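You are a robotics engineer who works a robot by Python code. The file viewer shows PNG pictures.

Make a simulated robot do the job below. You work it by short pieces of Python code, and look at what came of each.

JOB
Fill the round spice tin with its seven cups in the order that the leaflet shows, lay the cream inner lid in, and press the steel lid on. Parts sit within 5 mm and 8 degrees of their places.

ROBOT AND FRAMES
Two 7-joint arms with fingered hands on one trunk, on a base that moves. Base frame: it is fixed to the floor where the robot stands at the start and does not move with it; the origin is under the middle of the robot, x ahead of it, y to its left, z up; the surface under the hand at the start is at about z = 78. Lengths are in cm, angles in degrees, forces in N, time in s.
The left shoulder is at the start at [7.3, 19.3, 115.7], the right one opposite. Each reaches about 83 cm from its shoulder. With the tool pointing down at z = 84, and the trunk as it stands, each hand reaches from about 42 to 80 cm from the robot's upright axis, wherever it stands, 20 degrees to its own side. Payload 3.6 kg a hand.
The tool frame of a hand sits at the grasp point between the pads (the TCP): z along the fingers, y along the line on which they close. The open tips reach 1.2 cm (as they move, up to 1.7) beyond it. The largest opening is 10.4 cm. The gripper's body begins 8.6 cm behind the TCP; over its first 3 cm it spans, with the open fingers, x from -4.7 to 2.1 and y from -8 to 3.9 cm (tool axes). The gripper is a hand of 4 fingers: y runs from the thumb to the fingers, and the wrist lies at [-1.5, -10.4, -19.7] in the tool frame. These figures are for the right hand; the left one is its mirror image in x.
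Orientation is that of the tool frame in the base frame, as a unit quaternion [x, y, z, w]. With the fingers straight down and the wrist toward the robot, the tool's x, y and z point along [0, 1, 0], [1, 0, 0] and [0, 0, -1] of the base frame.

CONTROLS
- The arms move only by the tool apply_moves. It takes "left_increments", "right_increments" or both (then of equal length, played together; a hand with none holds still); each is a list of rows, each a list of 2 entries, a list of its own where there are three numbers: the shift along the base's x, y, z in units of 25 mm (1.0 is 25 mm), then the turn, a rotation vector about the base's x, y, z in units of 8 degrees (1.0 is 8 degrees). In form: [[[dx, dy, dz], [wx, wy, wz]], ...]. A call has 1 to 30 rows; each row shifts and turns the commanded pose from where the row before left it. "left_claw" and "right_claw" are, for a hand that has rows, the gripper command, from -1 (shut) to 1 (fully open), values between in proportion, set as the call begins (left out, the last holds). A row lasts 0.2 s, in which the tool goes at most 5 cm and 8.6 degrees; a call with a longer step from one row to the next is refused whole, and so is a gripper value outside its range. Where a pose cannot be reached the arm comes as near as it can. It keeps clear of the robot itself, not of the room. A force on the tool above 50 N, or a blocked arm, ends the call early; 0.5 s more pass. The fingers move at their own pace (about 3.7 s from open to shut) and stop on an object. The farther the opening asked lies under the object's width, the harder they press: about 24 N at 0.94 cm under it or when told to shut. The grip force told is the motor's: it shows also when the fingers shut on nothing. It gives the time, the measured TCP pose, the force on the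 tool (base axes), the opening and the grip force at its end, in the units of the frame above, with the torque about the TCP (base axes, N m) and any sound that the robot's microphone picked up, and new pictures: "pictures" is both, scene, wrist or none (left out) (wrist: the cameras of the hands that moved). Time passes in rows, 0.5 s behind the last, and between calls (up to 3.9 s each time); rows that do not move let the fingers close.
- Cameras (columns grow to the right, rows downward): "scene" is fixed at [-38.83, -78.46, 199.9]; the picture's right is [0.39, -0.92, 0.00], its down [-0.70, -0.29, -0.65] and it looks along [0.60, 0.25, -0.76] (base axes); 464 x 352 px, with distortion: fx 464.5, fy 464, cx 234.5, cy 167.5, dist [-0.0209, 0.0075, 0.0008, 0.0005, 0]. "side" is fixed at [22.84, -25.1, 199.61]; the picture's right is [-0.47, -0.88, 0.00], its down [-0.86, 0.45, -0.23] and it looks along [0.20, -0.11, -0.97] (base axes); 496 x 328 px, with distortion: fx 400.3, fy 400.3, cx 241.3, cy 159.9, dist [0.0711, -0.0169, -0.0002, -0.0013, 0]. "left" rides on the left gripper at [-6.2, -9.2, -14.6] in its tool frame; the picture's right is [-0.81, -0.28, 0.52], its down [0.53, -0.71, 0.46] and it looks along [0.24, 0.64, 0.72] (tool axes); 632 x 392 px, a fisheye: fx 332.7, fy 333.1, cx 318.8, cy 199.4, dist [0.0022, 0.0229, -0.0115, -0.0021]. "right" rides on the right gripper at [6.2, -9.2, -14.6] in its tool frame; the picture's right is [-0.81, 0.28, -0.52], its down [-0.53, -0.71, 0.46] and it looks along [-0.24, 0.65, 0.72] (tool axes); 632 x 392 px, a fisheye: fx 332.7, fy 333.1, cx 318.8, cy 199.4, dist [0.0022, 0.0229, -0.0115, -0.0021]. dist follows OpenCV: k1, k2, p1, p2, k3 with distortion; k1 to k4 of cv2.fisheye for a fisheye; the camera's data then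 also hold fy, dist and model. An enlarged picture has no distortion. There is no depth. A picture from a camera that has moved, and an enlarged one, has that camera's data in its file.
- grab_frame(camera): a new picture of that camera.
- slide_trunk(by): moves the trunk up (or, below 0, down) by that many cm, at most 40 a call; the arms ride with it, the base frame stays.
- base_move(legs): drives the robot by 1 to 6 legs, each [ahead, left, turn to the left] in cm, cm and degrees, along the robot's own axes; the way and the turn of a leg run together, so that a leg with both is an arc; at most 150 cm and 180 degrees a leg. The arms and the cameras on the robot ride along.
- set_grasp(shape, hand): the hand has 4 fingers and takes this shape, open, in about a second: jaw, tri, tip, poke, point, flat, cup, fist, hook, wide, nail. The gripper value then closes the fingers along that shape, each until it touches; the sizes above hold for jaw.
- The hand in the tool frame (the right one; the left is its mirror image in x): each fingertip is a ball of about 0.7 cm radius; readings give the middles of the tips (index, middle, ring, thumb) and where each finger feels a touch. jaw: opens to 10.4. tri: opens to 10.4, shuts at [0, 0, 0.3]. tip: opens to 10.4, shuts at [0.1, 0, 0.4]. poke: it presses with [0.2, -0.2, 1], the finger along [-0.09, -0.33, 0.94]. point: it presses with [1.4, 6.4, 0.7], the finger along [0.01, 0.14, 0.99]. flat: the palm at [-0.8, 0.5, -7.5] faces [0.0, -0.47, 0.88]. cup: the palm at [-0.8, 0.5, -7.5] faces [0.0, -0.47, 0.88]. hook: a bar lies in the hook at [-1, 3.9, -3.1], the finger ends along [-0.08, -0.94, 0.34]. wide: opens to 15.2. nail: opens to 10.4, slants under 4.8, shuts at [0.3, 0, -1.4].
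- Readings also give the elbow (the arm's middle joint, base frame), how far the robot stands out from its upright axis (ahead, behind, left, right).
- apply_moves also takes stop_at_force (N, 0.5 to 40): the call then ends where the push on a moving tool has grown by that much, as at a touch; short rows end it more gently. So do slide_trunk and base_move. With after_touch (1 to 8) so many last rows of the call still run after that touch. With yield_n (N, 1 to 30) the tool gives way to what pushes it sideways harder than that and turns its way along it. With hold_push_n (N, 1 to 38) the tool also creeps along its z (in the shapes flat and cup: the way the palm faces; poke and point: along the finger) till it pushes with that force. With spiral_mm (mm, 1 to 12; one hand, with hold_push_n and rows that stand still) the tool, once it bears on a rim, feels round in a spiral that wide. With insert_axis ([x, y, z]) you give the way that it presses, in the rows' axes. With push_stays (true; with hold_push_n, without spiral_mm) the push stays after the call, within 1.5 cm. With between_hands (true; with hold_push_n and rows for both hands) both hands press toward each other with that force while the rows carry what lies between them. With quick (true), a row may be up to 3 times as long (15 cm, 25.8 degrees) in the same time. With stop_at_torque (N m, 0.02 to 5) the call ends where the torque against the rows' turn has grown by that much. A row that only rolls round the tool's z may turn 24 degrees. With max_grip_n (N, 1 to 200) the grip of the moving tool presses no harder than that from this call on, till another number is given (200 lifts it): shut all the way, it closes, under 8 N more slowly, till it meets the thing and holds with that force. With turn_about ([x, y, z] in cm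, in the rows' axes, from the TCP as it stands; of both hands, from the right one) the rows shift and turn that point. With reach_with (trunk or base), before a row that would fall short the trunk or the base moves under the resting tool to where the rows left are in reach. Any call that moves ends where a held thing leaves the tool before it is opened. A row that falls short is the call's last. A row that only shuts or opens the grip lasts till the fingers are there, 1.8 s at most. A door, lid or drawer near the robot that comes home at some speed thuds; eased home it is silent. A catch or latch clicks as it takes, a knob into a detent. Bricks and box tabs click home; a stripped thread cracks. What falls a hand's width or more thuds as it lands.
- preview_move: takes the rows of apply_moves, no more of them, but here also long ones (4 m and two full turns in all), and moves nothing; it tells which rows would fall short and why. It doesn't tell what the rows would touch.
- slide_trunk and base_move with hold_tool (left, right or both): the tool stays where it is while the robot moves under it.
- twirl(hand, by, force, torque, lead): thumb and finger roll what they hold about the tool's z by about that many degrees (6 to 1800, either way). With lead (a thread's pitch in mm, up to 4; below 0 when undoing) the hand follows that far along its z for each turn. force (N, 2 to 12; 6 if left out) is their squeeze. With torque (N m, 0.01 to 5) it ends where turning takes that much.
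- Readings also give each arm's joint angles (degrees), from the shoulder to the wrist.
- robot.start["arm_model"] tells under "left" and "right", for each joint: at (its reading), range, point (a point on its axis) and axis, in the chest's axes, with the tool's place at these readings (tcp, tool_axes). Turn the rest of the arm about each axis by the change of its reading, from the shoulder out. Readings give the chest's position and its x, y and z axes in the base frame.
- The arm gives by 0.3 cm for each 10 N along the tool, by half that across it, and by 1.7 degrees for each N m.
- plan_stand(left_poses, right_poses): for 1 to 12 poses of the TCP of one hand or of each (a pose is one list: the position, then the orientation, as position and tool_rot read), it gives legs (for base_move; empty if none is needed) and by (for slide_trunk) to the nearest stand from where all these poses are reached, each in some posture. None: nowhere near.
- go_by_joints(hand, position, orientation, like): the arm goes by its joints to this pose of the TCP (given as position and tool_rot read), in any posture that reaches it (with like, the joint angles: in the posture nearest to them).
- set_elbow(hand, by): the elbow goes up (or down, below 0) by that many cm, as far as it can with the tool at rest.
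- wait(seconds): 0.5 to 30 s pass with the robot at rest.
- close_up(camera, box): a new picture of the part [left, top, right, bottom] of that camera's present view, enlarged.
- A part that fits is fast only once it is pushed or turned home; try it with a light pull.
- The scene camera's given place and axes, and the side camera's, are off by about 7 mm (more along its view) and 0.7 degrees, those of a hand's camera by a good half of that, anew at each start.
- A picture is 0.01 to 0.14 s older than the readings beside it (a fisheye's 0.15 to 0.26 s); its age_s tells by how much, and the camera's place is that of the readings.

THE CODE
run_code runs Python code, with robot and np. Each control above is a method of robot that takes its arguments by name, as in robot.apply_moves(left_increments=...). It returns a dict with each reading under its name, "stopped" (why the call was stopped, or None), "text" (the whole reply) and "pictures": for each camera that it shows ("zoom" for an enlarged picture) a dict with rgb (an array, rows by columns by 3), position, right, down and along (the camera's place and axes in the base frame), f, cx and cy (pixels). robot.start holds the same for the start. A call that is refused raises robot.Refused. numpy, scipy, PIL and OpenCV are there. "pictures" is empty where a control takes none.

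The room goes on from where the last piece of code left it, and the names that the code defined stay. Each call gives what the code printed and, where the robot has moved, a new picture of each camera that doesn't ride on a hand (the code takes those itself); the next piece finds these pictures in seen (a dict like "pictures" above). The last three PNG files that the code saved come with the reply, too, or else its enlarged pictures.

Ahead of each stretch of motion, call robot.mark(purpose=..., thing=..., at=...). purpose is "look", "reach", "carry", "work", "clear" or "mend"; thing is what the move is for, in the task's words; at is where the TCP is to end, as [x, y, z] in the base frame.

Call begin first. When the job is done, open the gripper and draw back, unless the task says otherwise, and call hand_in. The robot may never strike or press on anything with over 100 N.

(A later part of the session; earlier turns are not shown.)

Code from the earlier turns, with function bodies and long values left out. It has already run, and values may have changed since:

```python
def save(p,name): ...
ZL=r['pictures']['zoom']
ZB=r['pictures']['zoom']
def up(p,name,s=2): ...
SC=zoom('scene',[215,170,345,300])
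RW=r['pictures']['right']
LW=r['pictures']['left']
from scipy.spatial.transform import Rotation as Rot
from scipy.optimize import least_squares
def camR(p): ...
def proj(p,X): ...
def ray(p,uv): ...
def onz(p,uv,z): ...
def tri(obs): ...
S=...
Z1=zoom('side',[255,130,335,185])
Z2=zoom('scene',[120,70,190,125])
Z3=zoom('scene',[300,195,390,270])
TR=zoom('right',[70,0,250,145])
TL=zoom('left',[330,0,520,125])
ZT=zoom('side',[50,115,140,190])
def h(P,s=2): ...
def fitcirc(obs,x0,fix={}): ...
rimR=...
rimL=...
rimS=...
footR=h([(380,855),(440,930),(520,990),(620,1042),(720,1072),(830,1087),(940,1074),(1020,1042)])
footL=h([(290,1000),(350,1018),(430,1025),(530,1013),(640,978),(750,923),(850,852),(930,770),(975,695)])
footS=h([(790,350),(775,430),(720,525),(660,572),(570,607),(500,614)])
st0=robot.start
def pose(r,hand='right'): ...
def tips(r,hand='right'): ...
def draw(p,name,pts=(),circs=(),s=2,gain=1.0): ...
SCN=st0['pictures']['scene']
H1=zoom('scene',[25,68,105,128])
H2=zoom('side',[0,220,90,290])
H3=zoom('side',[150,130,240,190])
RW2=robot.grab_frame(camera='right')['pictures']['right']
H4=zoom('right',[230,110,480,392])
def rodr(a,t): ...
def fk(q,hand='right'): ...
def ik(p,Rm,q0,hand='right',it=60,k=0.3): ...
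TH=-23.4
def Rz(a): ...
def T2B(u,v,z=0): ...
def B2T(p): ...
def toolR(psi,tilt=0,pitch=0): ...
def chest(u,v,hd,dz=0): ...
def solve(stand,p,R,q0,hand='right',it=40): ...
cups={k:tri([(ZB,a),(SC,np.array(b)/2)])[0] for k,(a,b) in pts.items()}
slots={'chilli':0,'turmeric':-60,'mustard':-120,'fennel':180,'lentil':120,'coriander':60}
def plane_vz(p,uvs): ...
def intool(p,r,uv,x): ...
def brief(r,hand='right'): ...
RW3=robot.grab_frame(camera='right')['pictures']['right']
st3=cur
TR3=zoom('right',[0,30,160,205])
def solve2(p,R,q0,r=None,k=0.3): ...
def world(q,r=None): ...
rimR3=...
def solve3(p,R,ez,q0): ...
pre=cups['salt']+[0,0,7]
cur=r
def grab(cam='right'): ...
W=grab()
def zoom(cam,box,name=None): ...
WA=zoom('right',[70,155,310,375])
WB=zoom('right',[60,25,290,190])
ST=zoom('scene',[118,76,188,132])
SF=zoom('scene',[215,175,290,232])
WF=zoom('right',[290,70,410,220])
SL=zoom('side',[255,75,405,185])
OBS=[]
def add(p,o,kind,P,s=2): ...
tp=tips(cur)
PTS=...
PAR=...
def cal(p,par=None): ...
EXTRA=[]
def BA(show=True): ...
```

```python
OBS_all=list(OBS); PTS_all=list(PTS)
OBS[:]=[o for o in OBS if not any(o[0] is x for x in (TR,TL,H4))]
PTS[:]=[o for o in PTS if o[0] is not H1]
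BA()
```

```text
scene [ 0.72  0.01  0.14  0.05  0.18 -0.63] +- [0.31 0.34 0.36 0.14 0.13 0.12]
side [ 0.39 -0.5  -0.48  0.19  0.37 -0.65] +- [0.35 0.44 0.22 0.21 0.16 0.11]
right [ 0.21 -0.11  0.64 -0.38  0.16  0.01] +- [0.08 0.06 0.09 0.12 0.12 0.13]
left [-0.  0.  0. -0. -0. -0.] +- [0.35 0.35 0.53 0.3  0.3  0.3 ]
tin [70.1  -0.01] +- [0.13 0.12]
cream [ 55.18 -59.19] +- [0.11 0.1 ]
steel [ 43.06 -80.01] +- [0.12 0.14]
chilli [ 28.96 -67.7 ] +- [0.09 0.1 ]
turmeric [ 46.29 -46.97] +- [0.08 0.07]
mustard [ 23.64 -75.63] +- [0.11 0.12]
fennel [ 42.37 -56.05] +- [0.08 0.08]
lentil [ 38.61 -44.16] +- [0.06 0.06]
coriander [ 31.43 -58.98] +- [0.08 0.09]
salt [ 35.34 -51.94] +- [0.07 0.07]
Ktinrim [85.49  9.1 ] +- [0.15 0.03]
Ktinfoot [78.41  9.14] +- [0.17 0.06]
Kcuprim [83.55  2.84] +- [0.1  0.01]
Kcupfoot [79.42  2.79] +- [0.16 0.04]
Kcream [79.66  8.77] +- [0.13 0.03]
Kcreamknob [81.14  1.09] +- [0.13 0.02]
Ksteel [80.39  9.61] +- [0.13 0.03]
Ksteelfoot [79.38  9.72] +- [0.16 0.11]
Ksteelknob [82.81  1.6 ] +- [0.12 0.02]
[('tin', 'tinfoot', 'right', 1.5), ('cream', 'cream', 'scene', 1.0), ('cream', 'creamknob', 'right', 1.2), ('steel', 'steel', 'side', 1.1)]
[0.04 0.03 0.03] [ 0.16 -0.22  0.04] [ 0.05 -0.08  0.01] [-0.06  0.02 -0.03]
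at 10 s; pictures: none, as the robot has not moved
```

```python
from scipy.spatial.transform import Slerp
def rows_from(p0,Ra,PS,RS):
    rows=[]
    for p,R in zip(PS,RS):
        rows.append([[float(x) for x in (p-p0)/2.5],[float(x) for x in np.degrees((R*Ra.inv()).as_rotvec())/8]]); p0,Ra=p,R
    return rows
def path(wps,R1=None,vmax=3.5,rr=(0,1),rad=3.0,n=None,start=None,hold=0):
    p0,Ra=start or pose(cur); R1=R1 if R1 is not None else Ra
    Wp=[p0]+[np.array(w,float) for w in wps]; D=[Wp[0]]
    for a,b,c in zip(Wp,Wp[1:],Wp[2:]):
        la,lc=np.linalg.norm(a-b),np.linalg.norm(c-b); A=b+(a-b)/la*min(rad if la<15 else 3*rad,la*0.5); C=b+(c-b)/lc*min(rad if lc<15 else 3*rad,lc*0.5)
        for t in np.linspace(0,1,12): D.append((1-t)**2*A+2*t*(1-t)*b+t*t*C)
    D.append(Wp[-1]); D=np.array(D); s=np.r_[0,np.cumsum(np.linalg.norm(np.diff(D,axis=0),axis=1))]; L=s[-1]
    rv=(R1*Ra.inv()).as_rotvec()
    for N in ([n] if n else range(1,31-hold)):
        t=(np.arange(N)+0.5)/N; w=np.clip(np.minimum(t,1-t)/0.25,0,1); w=np.sin(w*np.pi/2); f=np.cumsum(w)/w.sum()
        PS=np.stack([np.interp(f*L,s,D[:,i]) for i in range(3)],1); g=np.clip((f-rr[0])/(rr[1]-rr[0]),0,1)
        RS=[Rot.from_rotvec(rv*x)*Ra for x in g]
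        rows=rows_from(p0,Ra,PS,RS); a=np.array(rows)
        if np.linalg.norm(a[:,0],axis=1).max()*2.5<=vmax and np.linalg.norm(a[:,1],axis=1).max()<=1.0: break
    return rows+[[[0,0,0],[0,0,0]]]*hold
def claw(w): return float(np.clip(w/10.4*2-1,-1,1))
def do(rows,w=None,**kw):
    global cur
    if w is not None: kw['right_claw']=claw(w)
    cur=robot.apply_moves(right_increments=rows,**kw); brief(cur); return cur
STILL=[[[0,0,0],[0,0,0]]]
def ori(r=None):
    R=pose(r or cur)[1]; y=R.apply([0,1,0]); psi=np.degrees(np.arctan2(y[1],y[0]))-TH
    return np.array([psi,*np.degrees((toolR(psi).inv()*R).as_rotvec())[[1,0]]])
g=np.r_[PAR['salt'],PAR['Kcuprim'][0]-0.7]
robot.mark(purpose='reach',thing='salt cup',at=[float(x) for x in g])
do(path([g],toolR(-40),vmax=1.6),w=7.4); print(ori())
WG=zoom('right',[220,150,400,330]); draw(cal(WG),'a.png',tips(cur),circs=[(*PAR['salt'],*PAR['Kcuprim']),(*PAR['fennel'],*PAR['Kcuprim'])],gain=1.4)
SG=zoom('scene',[212,185,287,242]); draw(cal(SG),'b.png',tips(cur),gain=1.6)
```

```text
t 11.6 stop None | T [ 53.12 -33.9   82.88] B [ 35.29 -52.21  82.88] | F [-0.2, 0.9, 0.3] Tq [0.02, -0.01, 0.01] w 7.45 g 0.0 
   q [-13.6, 41.2, 44.9, 125.7, 28.2, -79.2, 51.9] elbowT [ 15.97 -31.95  98.04] tips [[0.07, 4.35, 0.43], [-0.81, -0.41, -4.62], [-2.49, -0.78, -5.62], [0.03, -4.53, 0.29]] {"right joints allow a turn about the tool's z of": [50.0, -220.0]}
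[-40.11  -0.09   0.14]
at 12 s; pictures: scene, side, a.png, b.png
```

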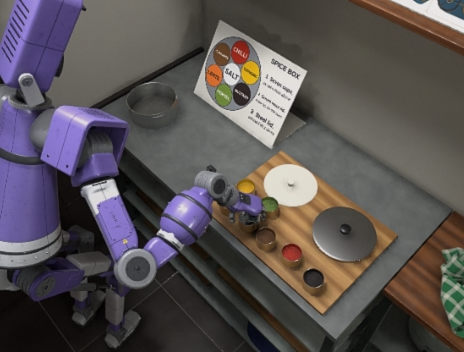

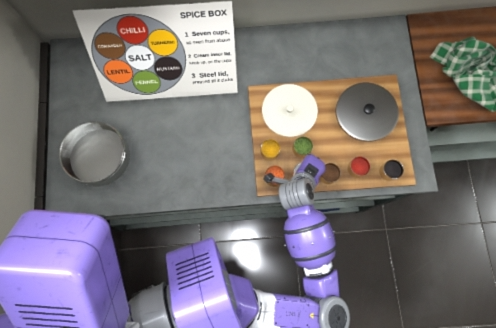

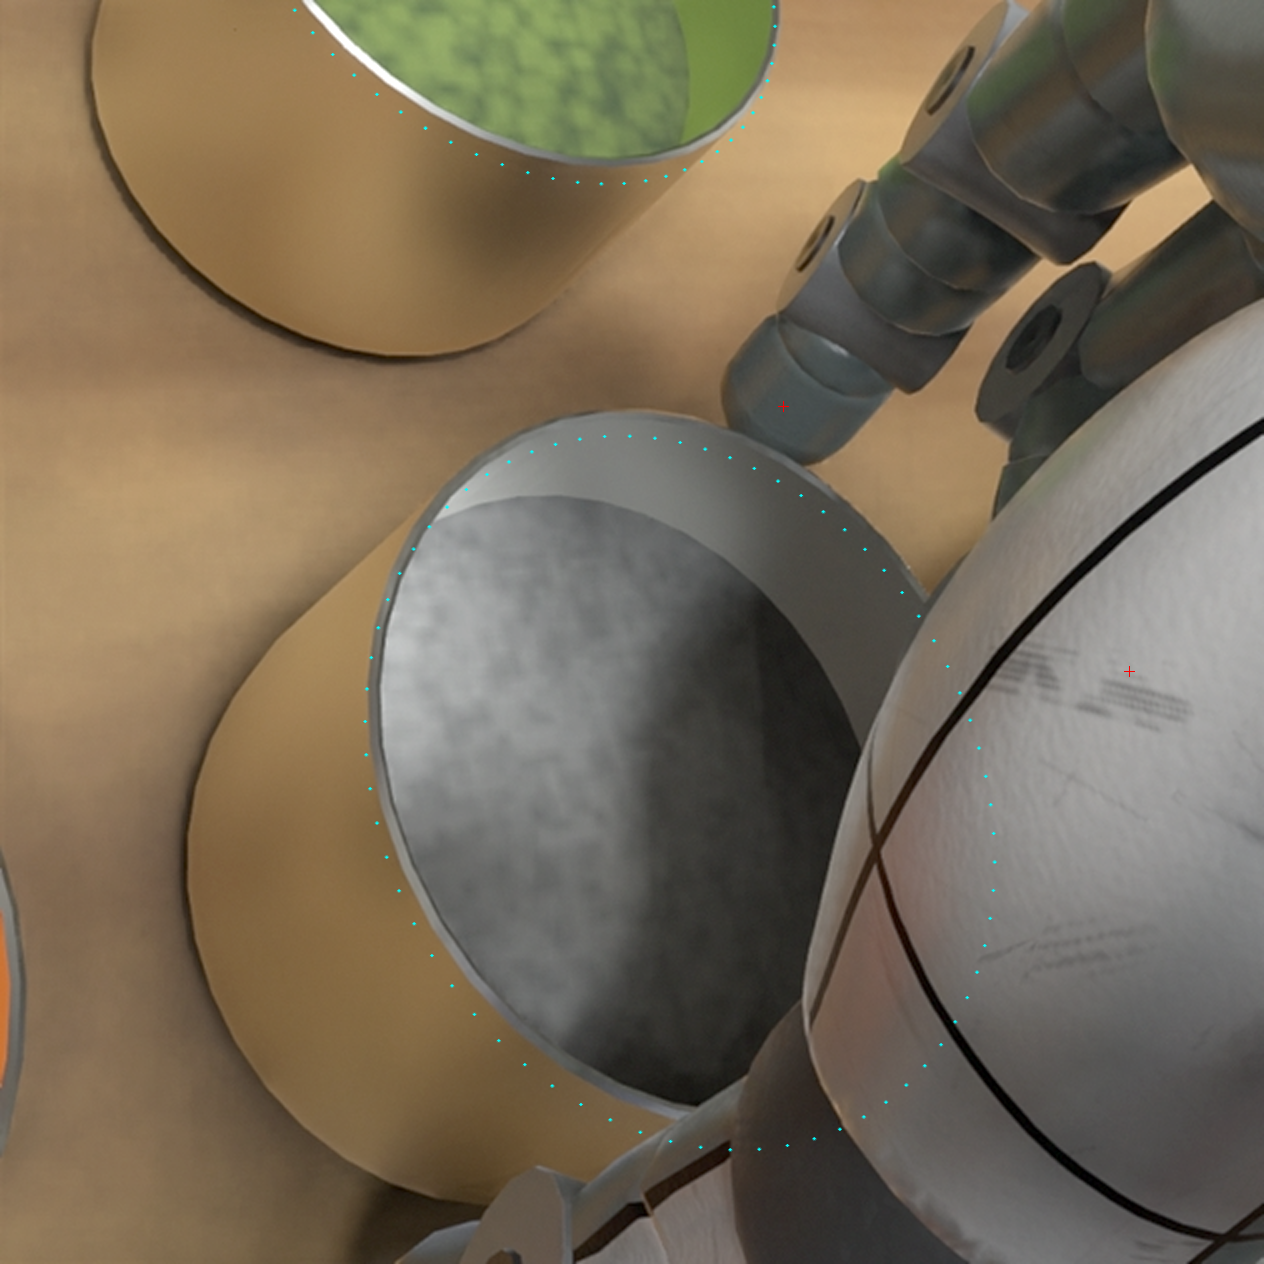

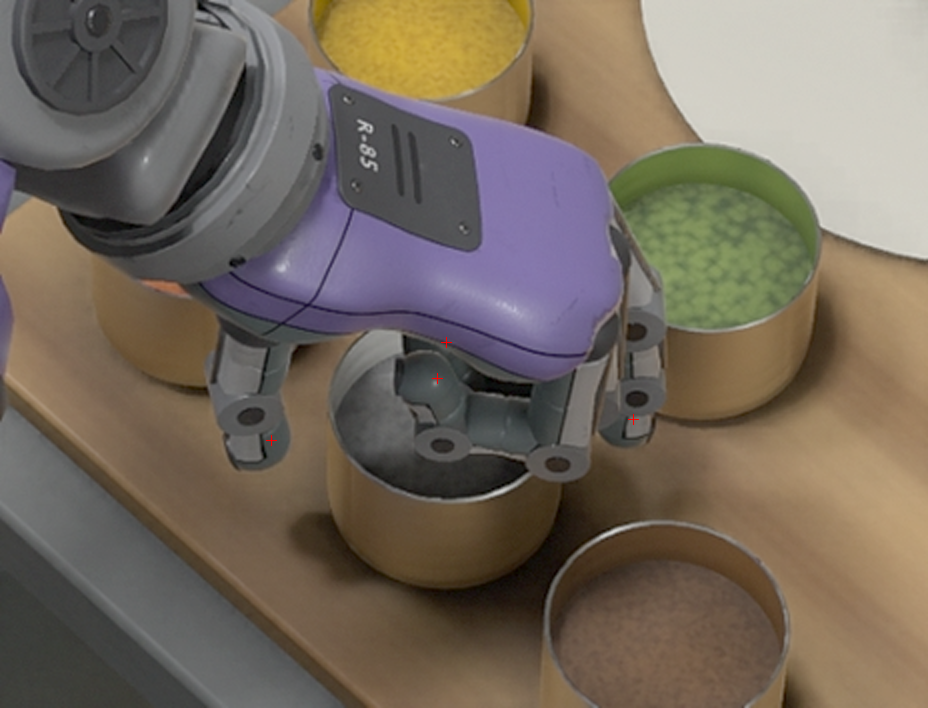

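```python
CMD=[pre+(g-np.array(WA['st']['right_position'])), toolR(-40)*pose(WA['st'])[1].inv()*toolR(-40)]
print(CMD[0],cur['right_position'],cur['chest position'],WA['st']['chest position'],cur['robot x, y, heading'],WA['st']['robot x, y, heading'])
sp=h([(620,414),(540,429),(470,470),(415,535),(380,630),(377,740),(400,860),(455,965),(540,1050),(630,1098),(700,421),(830,492),(910,575)])
fp=h([(320,17),(400,88),(500,142),(600,162),(690,150),(755,100),(777,30)])
for P,k in ((sp,'salt'),(fp,'fennel')):
    print(k,PAR[k],fitcirc([(cal(WG),P)],[*PAR[k],83.5,2.84],{'r':2.84}),fitcirc([(cal(WG),P)],[*PAR[k],83.5,2.84],{'r':2.84,'z':83.55}))
for s_ in (st3,WA['st'],cur):
    c=np.array(s_['chest position']);C=np.array(s_['chest axes']).T
    x,R,P,A=fk(s_['right_joint angles']); print(c+C@x-s_['right_position'])
for p in (TR3,WA,WG):
    s_=p.get('st',st3); P,R=pose(s_); print(R.inv().apply(p['position']-P),np.round(R.inv().apply(camR(p))*1000).tolist())
print(cur['text'])
```

```text
[ 35.28 -52.04  82.82] [35.29, -52.21, 82.88] [19.53, 3.71, 116.68] [19.53, 3.71, 116.68] [14.12, 4.45, -8.5] [14.12, 4.45, -8.5]
salt [ 35.34 -51.94] (array([ 35.44, -51.99,  83.71,   2.84]), 0.02) (array([ 35.46, -52.11,  83.55,   2.84]), 0.031)
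fennel [ 42.37 -56.05] (array([ 42.47, -56.06,  83.73,   2.84]), 0.01) (array([ 42.5 , -56.23,  83.55,   2.84]), 0.014)
[-0.2  -0.05 -0.09]
[-0.08 -0.03 -0.03]
[-0.05  0.14 -0.06]
[  6.12  -9.16 -14.65] [[-811.0, 276.0, -516.0], [-533.0, -713.0, 457.0], [-242.0, 645.0, 725.0]]
[  6.21  -9.23 -14.55] [[-812.0, 273.0, -516.0], [-531.0, -715.0, 456.0], [-244.0, 644.0, 725.0]]
[  6.25  -9.32 -14.65] [[-810.0, 276.0, -518.0], [-534.0, -713.0, 455.0], [-244.0, 644.0, 725.0]]
t: 11.6
left_position: [45.17, 16.01, 62.93]
left_tool_rot: [0.757, 0.653, -0.001, 0.001]
left_contact_force: [0.4, 0.4, -1.0]
left_wrist_torque: [0.03, 0.0, -0.04]
left_gripper_width: 10.36
left_gripper_force: 0.0
left_shape: jaw
left_fingertips: [[-0.53, 5.76, 0.24], [1.12, 5.86, 0.44], [2.82, 6.0, 0.03], [-0.07, -5.89, 0.19]]
left_joint angles: [-8.1, 7.3, -8.3, 120.5, -8.3, -46.6, 15.2]
left_elbow: [8.31, 28.42, 89.38]
right_position: [35.29, -52.21, 82.88]
right_tool_rot: [0.973, 0.229, -0.001, -0.001]
right_contact_force: [-0.2, 0.9, 0.3]
right_wrist_torque: [0.02, -0.01, 0.01]
right_gripper_width: 7.45
right_gripper_force: 0.0
right_shape: tip
right_fingertips: [[0.07, 4.35, 0.43], [-0.81, -0.41, -4.62], [-2.49, -0.78, -5.62], [0.03, -4.53, 0.29]]
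right_joint angles: [-13.6, 41.2, 44.9, 125.7, 28.2, -79.2, 51.9]
right_elbow: [1.97, -35.67, 98.04]
right joints allow a turn about the tool's z of: [50.0, -220.0]
trunk travel left (down, up): [-39.1, 14.6]
robot x, y, heading: [14.12, 4.45, -8.5]
stands out: [36.6, 26.1, 28.3, 58.2]
chest position: [19.53, 3.71, 116.68]
chest axes: [[0.8651, -0.1292, -0.4846], [0.1477, 0.989, 0.0], [0.4793, -0.0716, 0.8747]]
at 12 s; pictures: none, as the robot has not moved
```

```python
TR['st']=st0; TR3['st']=st3
CAMLOG=[TR,TR3,WA,WG]
def handeye():
    o=np.mean([pose(p['st'])[1].inv().apply(p['position']-pose(p['st'])[0]) for p in CAMLOG],0)
    M=np.mean([pose(p['st'])[1].inv().apply(camR(p)) for p in CAMLOG],0); U,_,Vt=np.linalg.svd(M); return o,U@Vt
def tcp_of(p):
    o,M=handeye(); R=Rot.from_matrix(camR(p).T@M); return p['position']-R.apply(o),R
for p in CAMLOG: print(tcp_of(p)[0],p['st']['right_position'])
print(pre,CMD[0])
add(WG,'salt','cuprim',sp,0); add(WG,'fennel','cuprim',fp,0)
add(WG,'fennel','cupfoot',[(88,70),(105,160),(160,245),(240,312),(330,350),(420,360),(490,345)])
tp=tcp_of(WG)[0]+tcp_of(WG)[1].apply(cur['right_fingertips'])
tpA=tcp_of(WA)[0]+tcp_of(WA)[1].apply(WA['st']['right_fingertips'])
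PTS[:]=[(SF,tpA[0],h([(661,335)]),0.1),(SF,tpA[2],h([(391,292)]),0.08),(WF,tpA[0],h([(532,1030)]),0.08),(SG,tp[0],h([(628,420)]),0.1),(SG,tp[2],h([(428,380)]),0.08),(WG,tp[0],h([(790,395)]),0.08)]
BA()
```

```text
[ 46.74 -23.45  99.07] [46.64, -23.49, 99.14]
[ 56.79 -25.62  99.17] [56.74, -25.55, 99.11]
[ 35.16 -51.92  91.24] [35.19, -51.95, 91.29]
[ 35.27 -52.09  82.94] [35.29, -52.21, 82.88]
[ 35.13 -52.06  91.27] [ 35.28 -52.04  82.82]
scene [ 0.63  0.56  0.72 -0.18  0.16 -0.64] +- [0.31 0.37 0.35 0.15 0.12 0.11]
side [ 0.74 -0.49 -0.26  0.18  0.53 -0.76] +- [0.38 0.44 0.2  0.21 0.17 0.1 ]
right [ 0.14  0.12  0.74 -0.73  0.09 -0.28] +- [0.06 0.05 0.08 0.1  0.11 0.13]
left [-0.  0. -0.  0. -0. -0.] +- [0.35 0.35 0.53 0.3  0.3  0.3 ]
tin [70.11 -0.11] +- [0.12 0.1 ]
cream [ 55.07 -59.11] +- [0.09 0.09]
steel [ 42.99 -79.79] +- [0.09 0.12]
chilli [ 28.96 -67.56] +- [0.07 0.08]
turmeric [ 46.21 -46.95] +- [0.06 0.06]
mustard [ 23.64 -75.44] +- [0.09 0.1 ]
fennel [ 42.35 -55.96] +- [0.06 0.07]
lentil [ 38.6  -44.15] +- [0.05 0.06]
coriander [ 31.43 -58.88] +- [0.07 0.07]
salt [ 35.36 -51.86] +- [0.05 0.06]
Ktinrim [85.62  9.09] +- [0.13 0.03]
Ktinfoot [78.56  9.1 ] +- [0.15 0.06]
Kcuprim [83.65  2.82] +- [0.08 0.01]
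Kcupfoot [79.74  2.8 ] +- [0.12 0.03]
Kcream [79.86  8.73] +- [0.11 0.03]
Kcreamknob [81.29  1.08] +- [0.11 0.02]
Ksteel [80.59  9.57] +- [0.11 0.03]
Ksteelfoot [79.54  9.68] +- [0.17 0.14]
Ksteelknob [82.96  1.6 ] +- [0.1  0.02]
[('tin', 'tinfoot', 'right', 1.5), ('cream', 'cream', 'scene', 1.1), ('cream', 'creamknob', 'right', 1.3), ('steel', 'steel', 'right', 1.3), ('steel', 'steel', 'side', 1.1), ('fennel', 'cupfoot', 'right', 1.0)]
[-0.01 -0.03 -0.01] [ 0.02 -0.1  -0.02] [-0.03 -0.02  0.01] [ 0.03 -0.08  0.  ] [ 0.09 -0.12  0.03] [-0.01  0.04 -0.04]
at 12 s; pictures: none, as the robot has not moved
```

```python
print(WA['position'],WB['position'],WF['position'],W['position'])
P,R=tcp_of(WG); print('cup in tool',R.inv().apply(np.r_[PAR['salt'],PAR['Kcuprim'][0]]-P))
do(STILL*4,w=4.8,max_grip_n=10); print(cur['text'][cur['text'].find('right_position'):])
WH=zoom('right',[220,150,400,330]); CAMLOG.append(WH); draw(cal(WH),'a.png',tips(cur),circs=[(*PAR['salt'],*PAR['Kcuprim']),(*PAR['fennel'],*PAR['Kcuprim'])],gain=1.4)
SH=zoom('scene',[212,185,287,242]); draw(cal(SH),'b.png',tips(cur),gain=1.6)
print(WG['position'],WH['position'])
```

```text
[ 36.67 -40.94 105.85] [ 36.67 -40.94 105.85] [ 36.67 -40.94 105.85] [ 36.67 -40.94 105.85]
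cup in tool [ 0.19 -0.16 -0.71]
t 13.3 stop None | T [ 53.11 -33.9   82.89] B [ 35.28 -52.21  82.89] | F [-0.1, 0.3, 0.4] Tq [0.01, 0.0, -0.01] w 5.09 g 7.2 
   q [-13.6, 41.2, 44.9, 125.7, 28.2, -79.2, 51.9] elbowT [ 15.97 -31.95  98.04] tips [[-0.11, 3.27, 0.38], [-0.81, -0.27, -5.75], [-2.55, -0.46, -6.48], [0.02, -3.26, 0.26]] {'left_mean force': [0.0, 0.06, 0.07], 'right_mean force': [0.04, -0.09, -0.1], 'right_touch': [[-0.01, 2.89, 0.36], None, None, [-0.04, -2.76, 0.3]], "right joints allow a turn about the tool's z of": [50.0, -220.0]}
right_position: [35.28, -52.21, 82.89]
right_tool_rot: [0.973, 0.229, -0.001, -0.001]
right_contact_force: [-0.1, 0.3, 0.4]
right_mean force: [0.04, -0.09, -0.1]
right_wrist_torque: [0.01, 0.0, -0.01]
right_gripper_width: 5.09
right_gripper_force: 7.2
right_shape: tip
right_fingertips: [[-0.11, 3.27, 0.38], [-0.81, -0.27, -5.75], [-2.55, -0.46, -6.48], [0.02, -3.26, 0.26]]
right_touch: [[-0.01, 2.89, 0.36], -, -, [-0.04, -2.76, 0.3]]
right_joint angles: [-13.6, 41.2, 44.9, 125.7, 28.2, -79.2, 51.9]
right_elbow: [1.97, -35.67, 98.04]
right joints allow a turn about the tool's z of: [50.0, -220.0]
trunk travel left (down, up): [-39.1, 14.6]
robot x, y, heading: [14.11, 4.45, -8.5]
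stands out: [36.6, 26.1, 28.3, 58.2]
chest position: [19.53, 3.71, 116.68]
chest axes: [[0.8651, -0.1292, -0.4846], [0.1477, 0.989, 0.0], [0.4793, -0.0715, 0.8747]]
[ 36.76 -41.1   97.54] [ 36.76 -41.09  97.56]
at 13 s; pictures: scene, side, a.png, b.png
```

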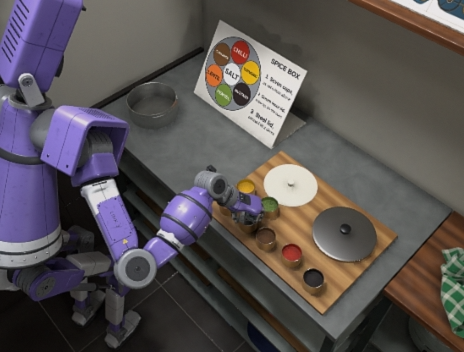

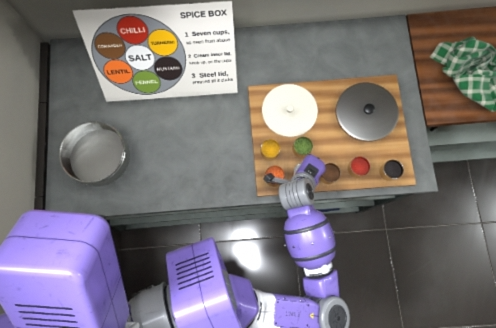

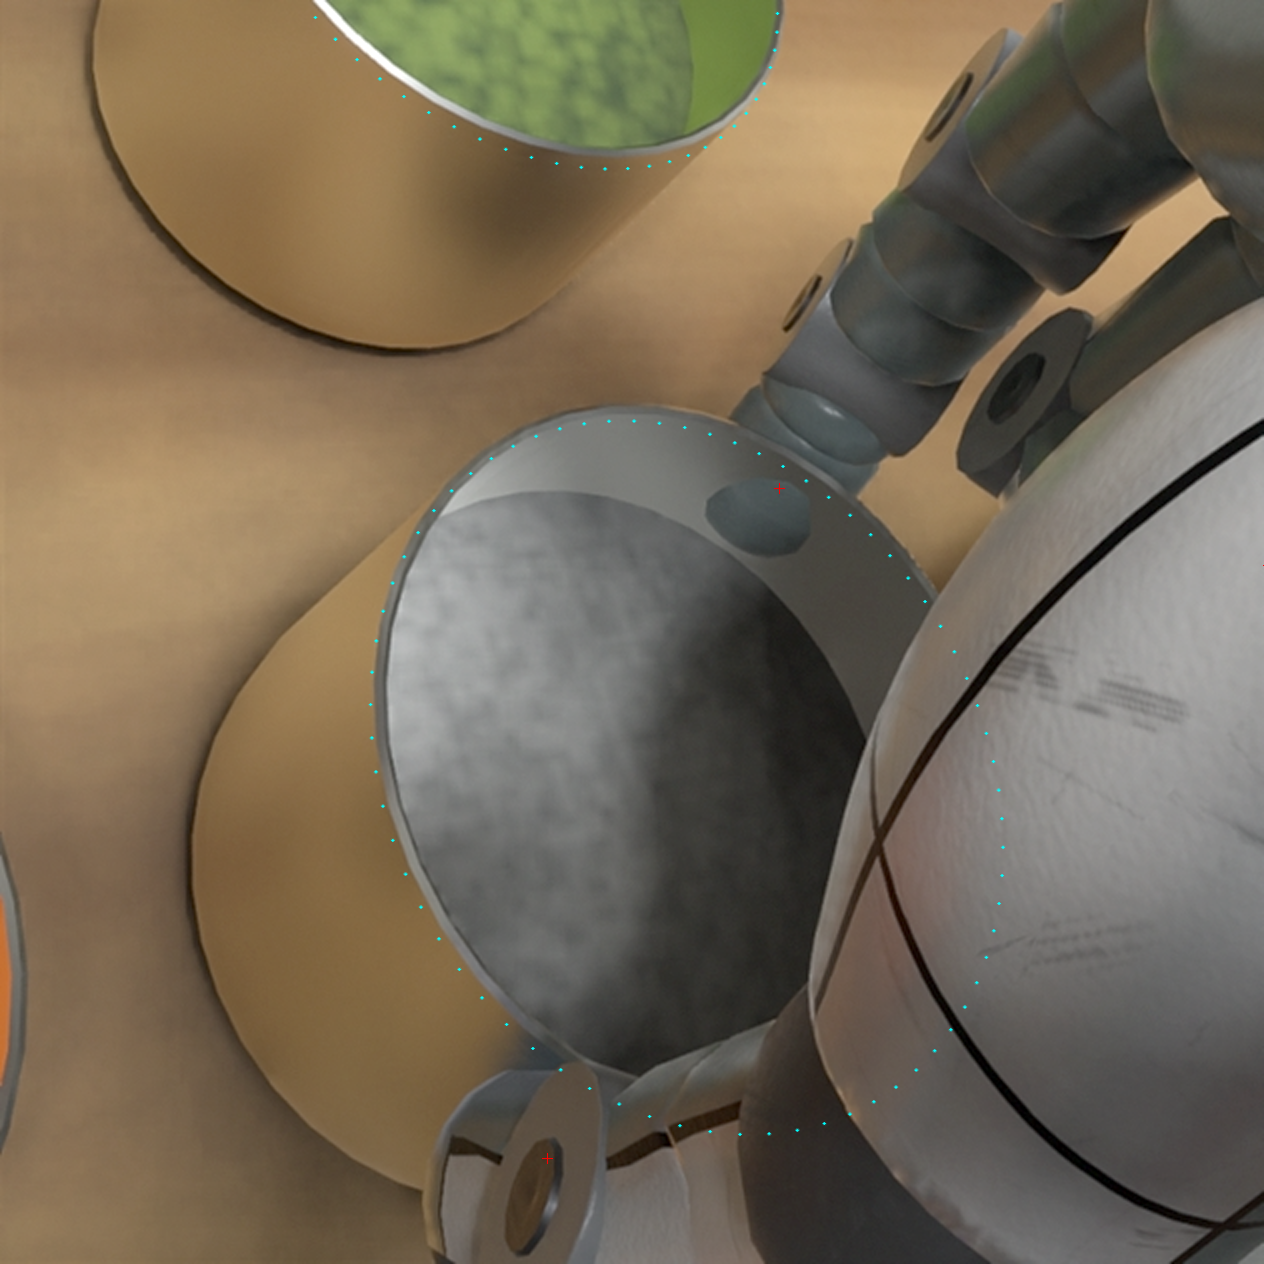

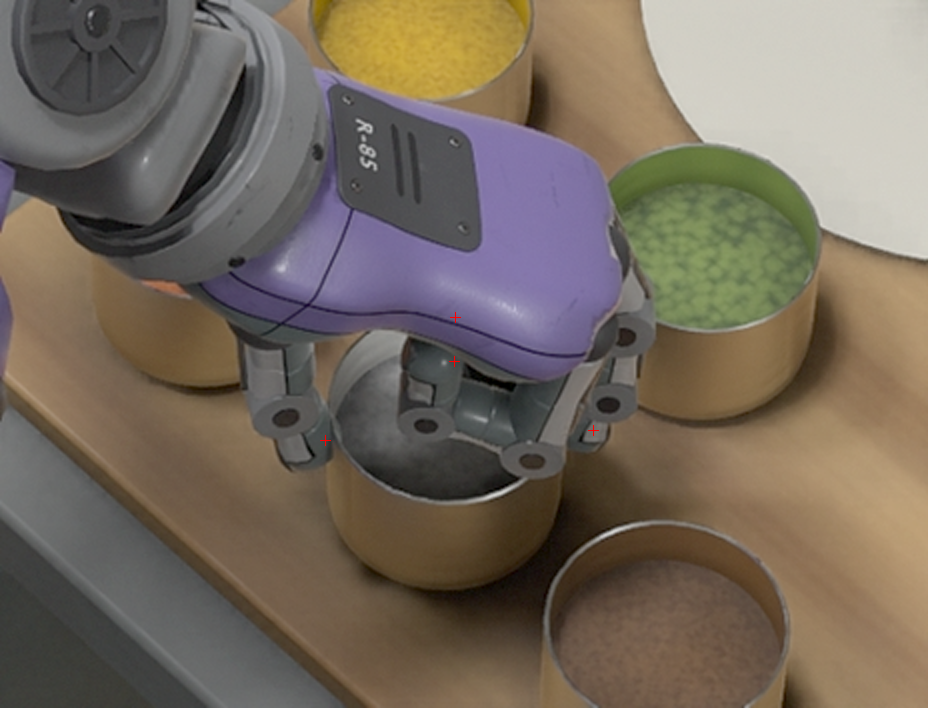

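```python
p0,_=pose(cur); tin=PAR['tin']
rows=path([p0+[0,0,9],np.r_[tin,92.5],np.r_[tin,83.6]],toolR(20),vmax=4.2,rr=(0.08,0.85),rad=3,hold=1)
print(len(rows)); pv=robot.preview_move(right_increments=rows); print(pv['text'])
PS=p0+np.cumsum(np.array(rows)[:,0]*2.5,0); print(np.array([B2T(x) for x in PS]))
```

```text
24
every row is in reach
right fingertips at the last pose, as now bent (base frame): [[73.4, -0.1, 83.1], [69.7, -0.7, 89.2], [69.4, -2.4, 90.0], [66.8, 0.3, 83.2]]
[[ 53.11 -33.9   83.45]
 [ 53.11 -33.9   85.07]
 [ 53.11 -33.9   87.65]
 [ 53.3  -32.86  90.6 ]
 [ 53.96 -29.26  91.71]
 [ 54.69 -25.26  91.97]
 [ 55.43 -21.24  92.02]
 [ 56.16 -17.22  92.06]
 [ 56.9  -13.2   92.09]
 [ 57.63  -9.18  92.13]
 [ 58.37  -5.16  92.17]
 [ 59.1   -1.14  92.21]
 [ 59.84   2.88  92.25]
 [ 60.57   6.9   92.29]
 [ 61.31  10.92  92.33]
 [ 62.04  14.94  92.37]
 [ 62.78  18.96  92.41]
 [ 63.51  22.97  92.24]
 [ 64.17  26.6   91.25]
 [ 64.38  27.74  88.36]
 [ 64.38  27.74  85.78]
 [ 64.38  27.74  84.16]
 [ 64.38  27.74  83.6 ]
 [ 64.38  27.74  83.6 ]]
at 13 s; pictures: scene, side
```

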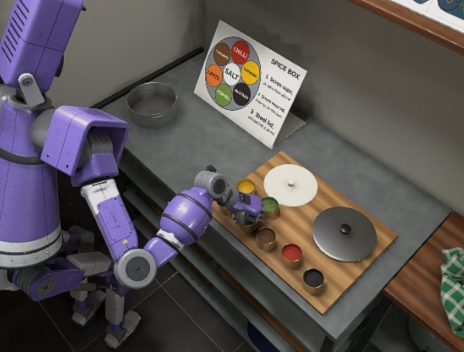

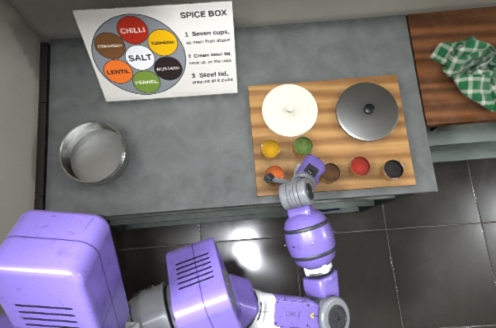

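```python
robot.mark(purpose='carry',thing='salt cup',at=[float(tin[0]),float(tin[1]),82.0])
do(path([p0+[0,0,2.5]],vmax=1.5,hold=2))
WI=zoom('right',[220,150,400,330]); CAMLOG.append(WI); draw(cal(WI),'a.png',tips(cur),circs=[(*PAR['fennel'],*PAR['Kcuprim'])],gain=1.4)
```

```text
t 14.3 stop None | T [ 53.02 -33.69  85.17] B [ 35.28 -51.98  85.17] | F [-0.4, 0.8, -1.7] Tq [-0.02, -0.03, -0.01] w 5.11 g 7.5 
   q [-14.2, 43.0, 48.3, 127.7, 31.2, -82.5, 52.0] elbowT [ 16.27 -32.59  98.8 ] tips [[-0.11, 3.27, 0.38], [-0.92, -0.21, -5.9], [-2.5, -0.37, -6.53], [0.02, -3.26, 0.26]] {'left_mean force': [-0.13, -0.28, 0.1], 'right_mean force': [-0.19, 0.09, -0.83], 'right_touch': [[-0.06, 2.91, 0.39], None, None, [-0.16, -2.75, 0.27]], "right joints allow a turn about the tool's z of": [110.0, -220.0]}
at 14 s; pictures: scene, side, a.png
```

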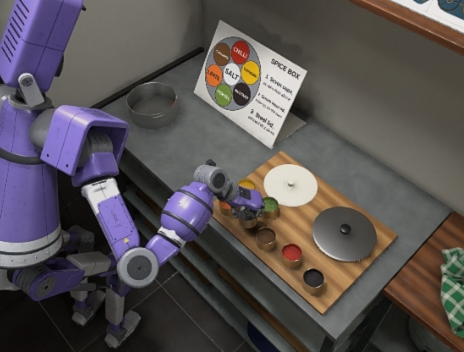

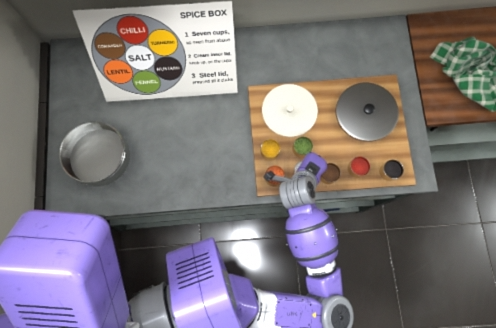

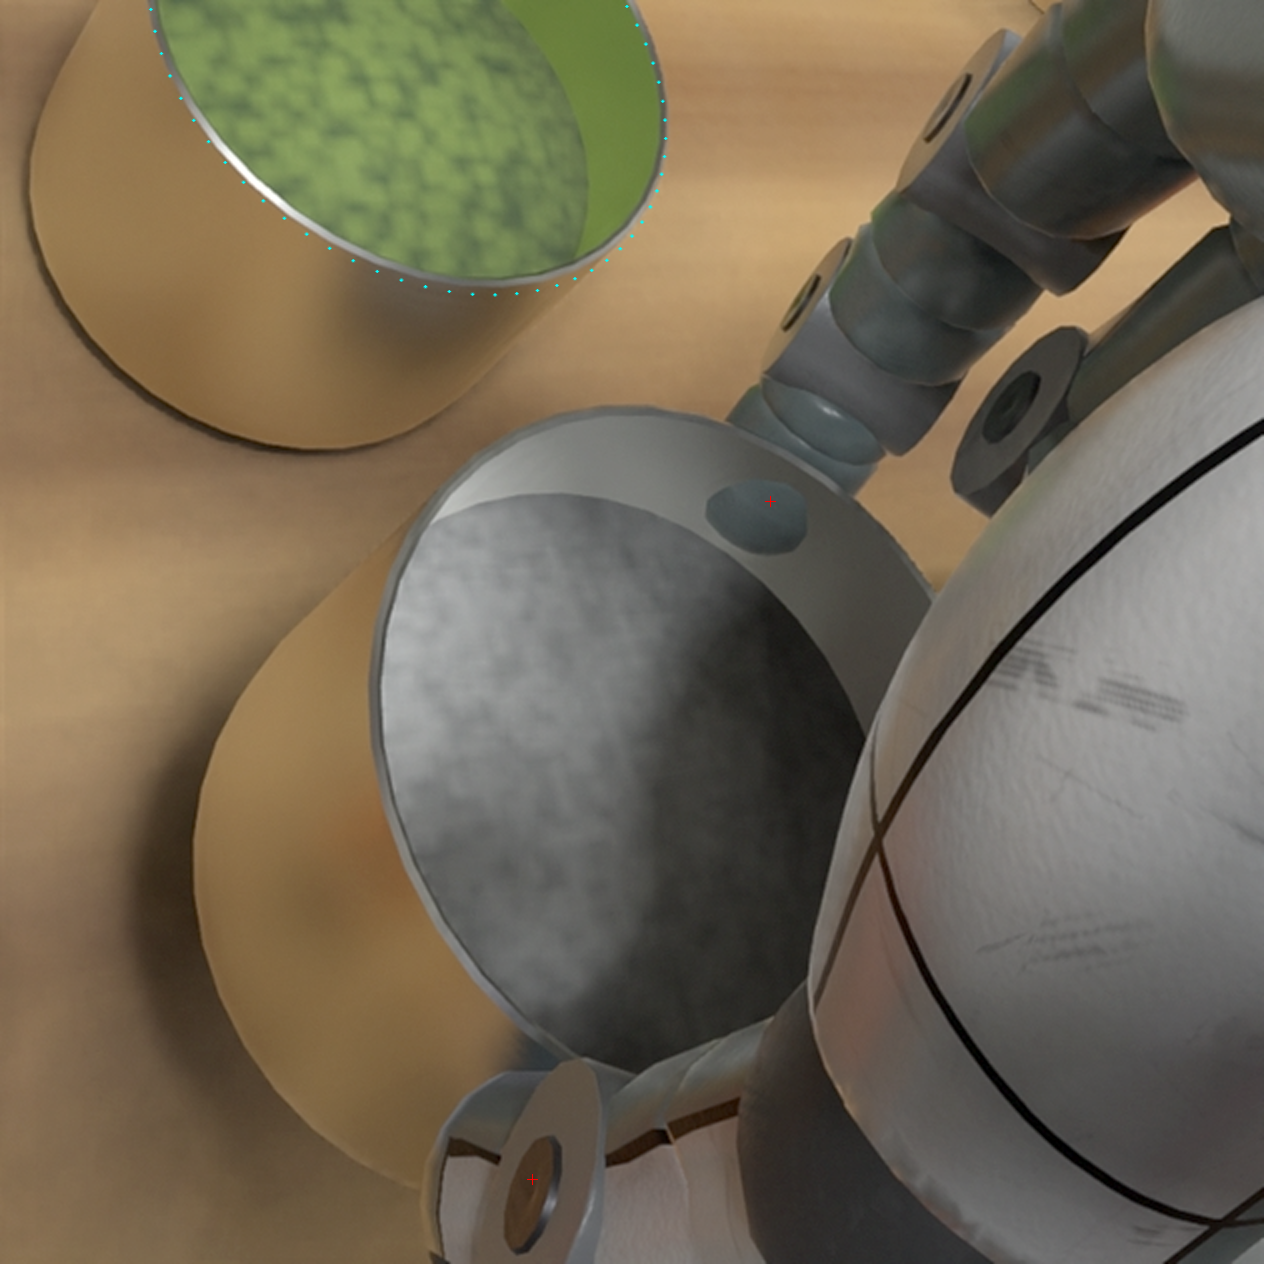

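```python
CMD[0]=CMD[0]+[0,0,2.5]
def do(rows,w=None,**kw):
    global cur
    if w is not None: kw['right_claw']=claw(w)
    cur=robot.apply_moves(right_increments=rows,**kw); brief(cur)
    for d,a in rows: CMD[0]=CMD[0]+2.5*np.array(d); CMD[1]=Rot.from_rotvec(np.radians(8*np.array(a)))*CMD[1]
    x=world(cur['right_joint angles'])[0]
    print('   cmd',CMD[0],'read-cmd',pose(cur)[0]-CMD[0],'fk-cmd',x-CMD[0],'ori',ori(),'chest z',cur['chest position'][2])
    if cur['stopped']: CMD[0],CMD[1]=pose(cur)
    return cur
def go(wps,R1=None,**kw): return path(wps,R1,start=tuple(CMD),**kw)
do(go([p0+[0,0,9],np.r_[tin,92.5],np.r_[tin,83.4]],toolR(20),vmax=4.2,rr=(0.05,0.85),rad=3,hold=2))
WJ=zoom('right',[90,60,430,392]); CAMLOG.append(WJ); draw(cal(WJ),'a.png',circs=[(*PAR['tin'],*PAR['Ktinrim'])],gain=1.5)
SJ=zoom('side',[50,115,140,190]); draw(cal(SJ),'b.png',circs=[(*PAR['tin'],*PAR['Ktinrim'])],gain=1.3)
print(tcp_of(WJ)[0])
```

```text
t 19.8 stop None | T [64.33 27.87 83.31] B [70.11  0.03 83.31] | F [-0.4, -0.2, -0.7] Tq [0.02, 0.01, -0.01] w 5.11 g 7.1 
   q [76.8, 11.0, -58.9, 93.2, 16.6, -86.8, 54.1] elbowT [47.28 -4.34 95.84] tips [[-0.11, 3.27, 0.38], [-0.92, -0.21, -5.9], [-2.5, -0.37, -6.53], [0.02, -3.26, 0.26]] {'left_mean force': [-0.24, -0.35, -0.04], 'right_mean force': [0.39, -0.22, -0.79], 'right_touch': [[0.05, 2.93, 0.4], None, None, [-0.12, -2.84, 0.33]], "right joints allow a turn about the tool's z of": [60.0, -120.0]}
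   cmd [70.11 -0.11 83.4 ] read-cmd [ 0.    0.14 -0.09] fk-cmd [-0.01  0.05 -0.12] ori [20.08  0.17 -0.16] chest z 116.7
[70.1  -0.   83.23]
at 20 s; pictures: scene, side, a.png, b.png
```

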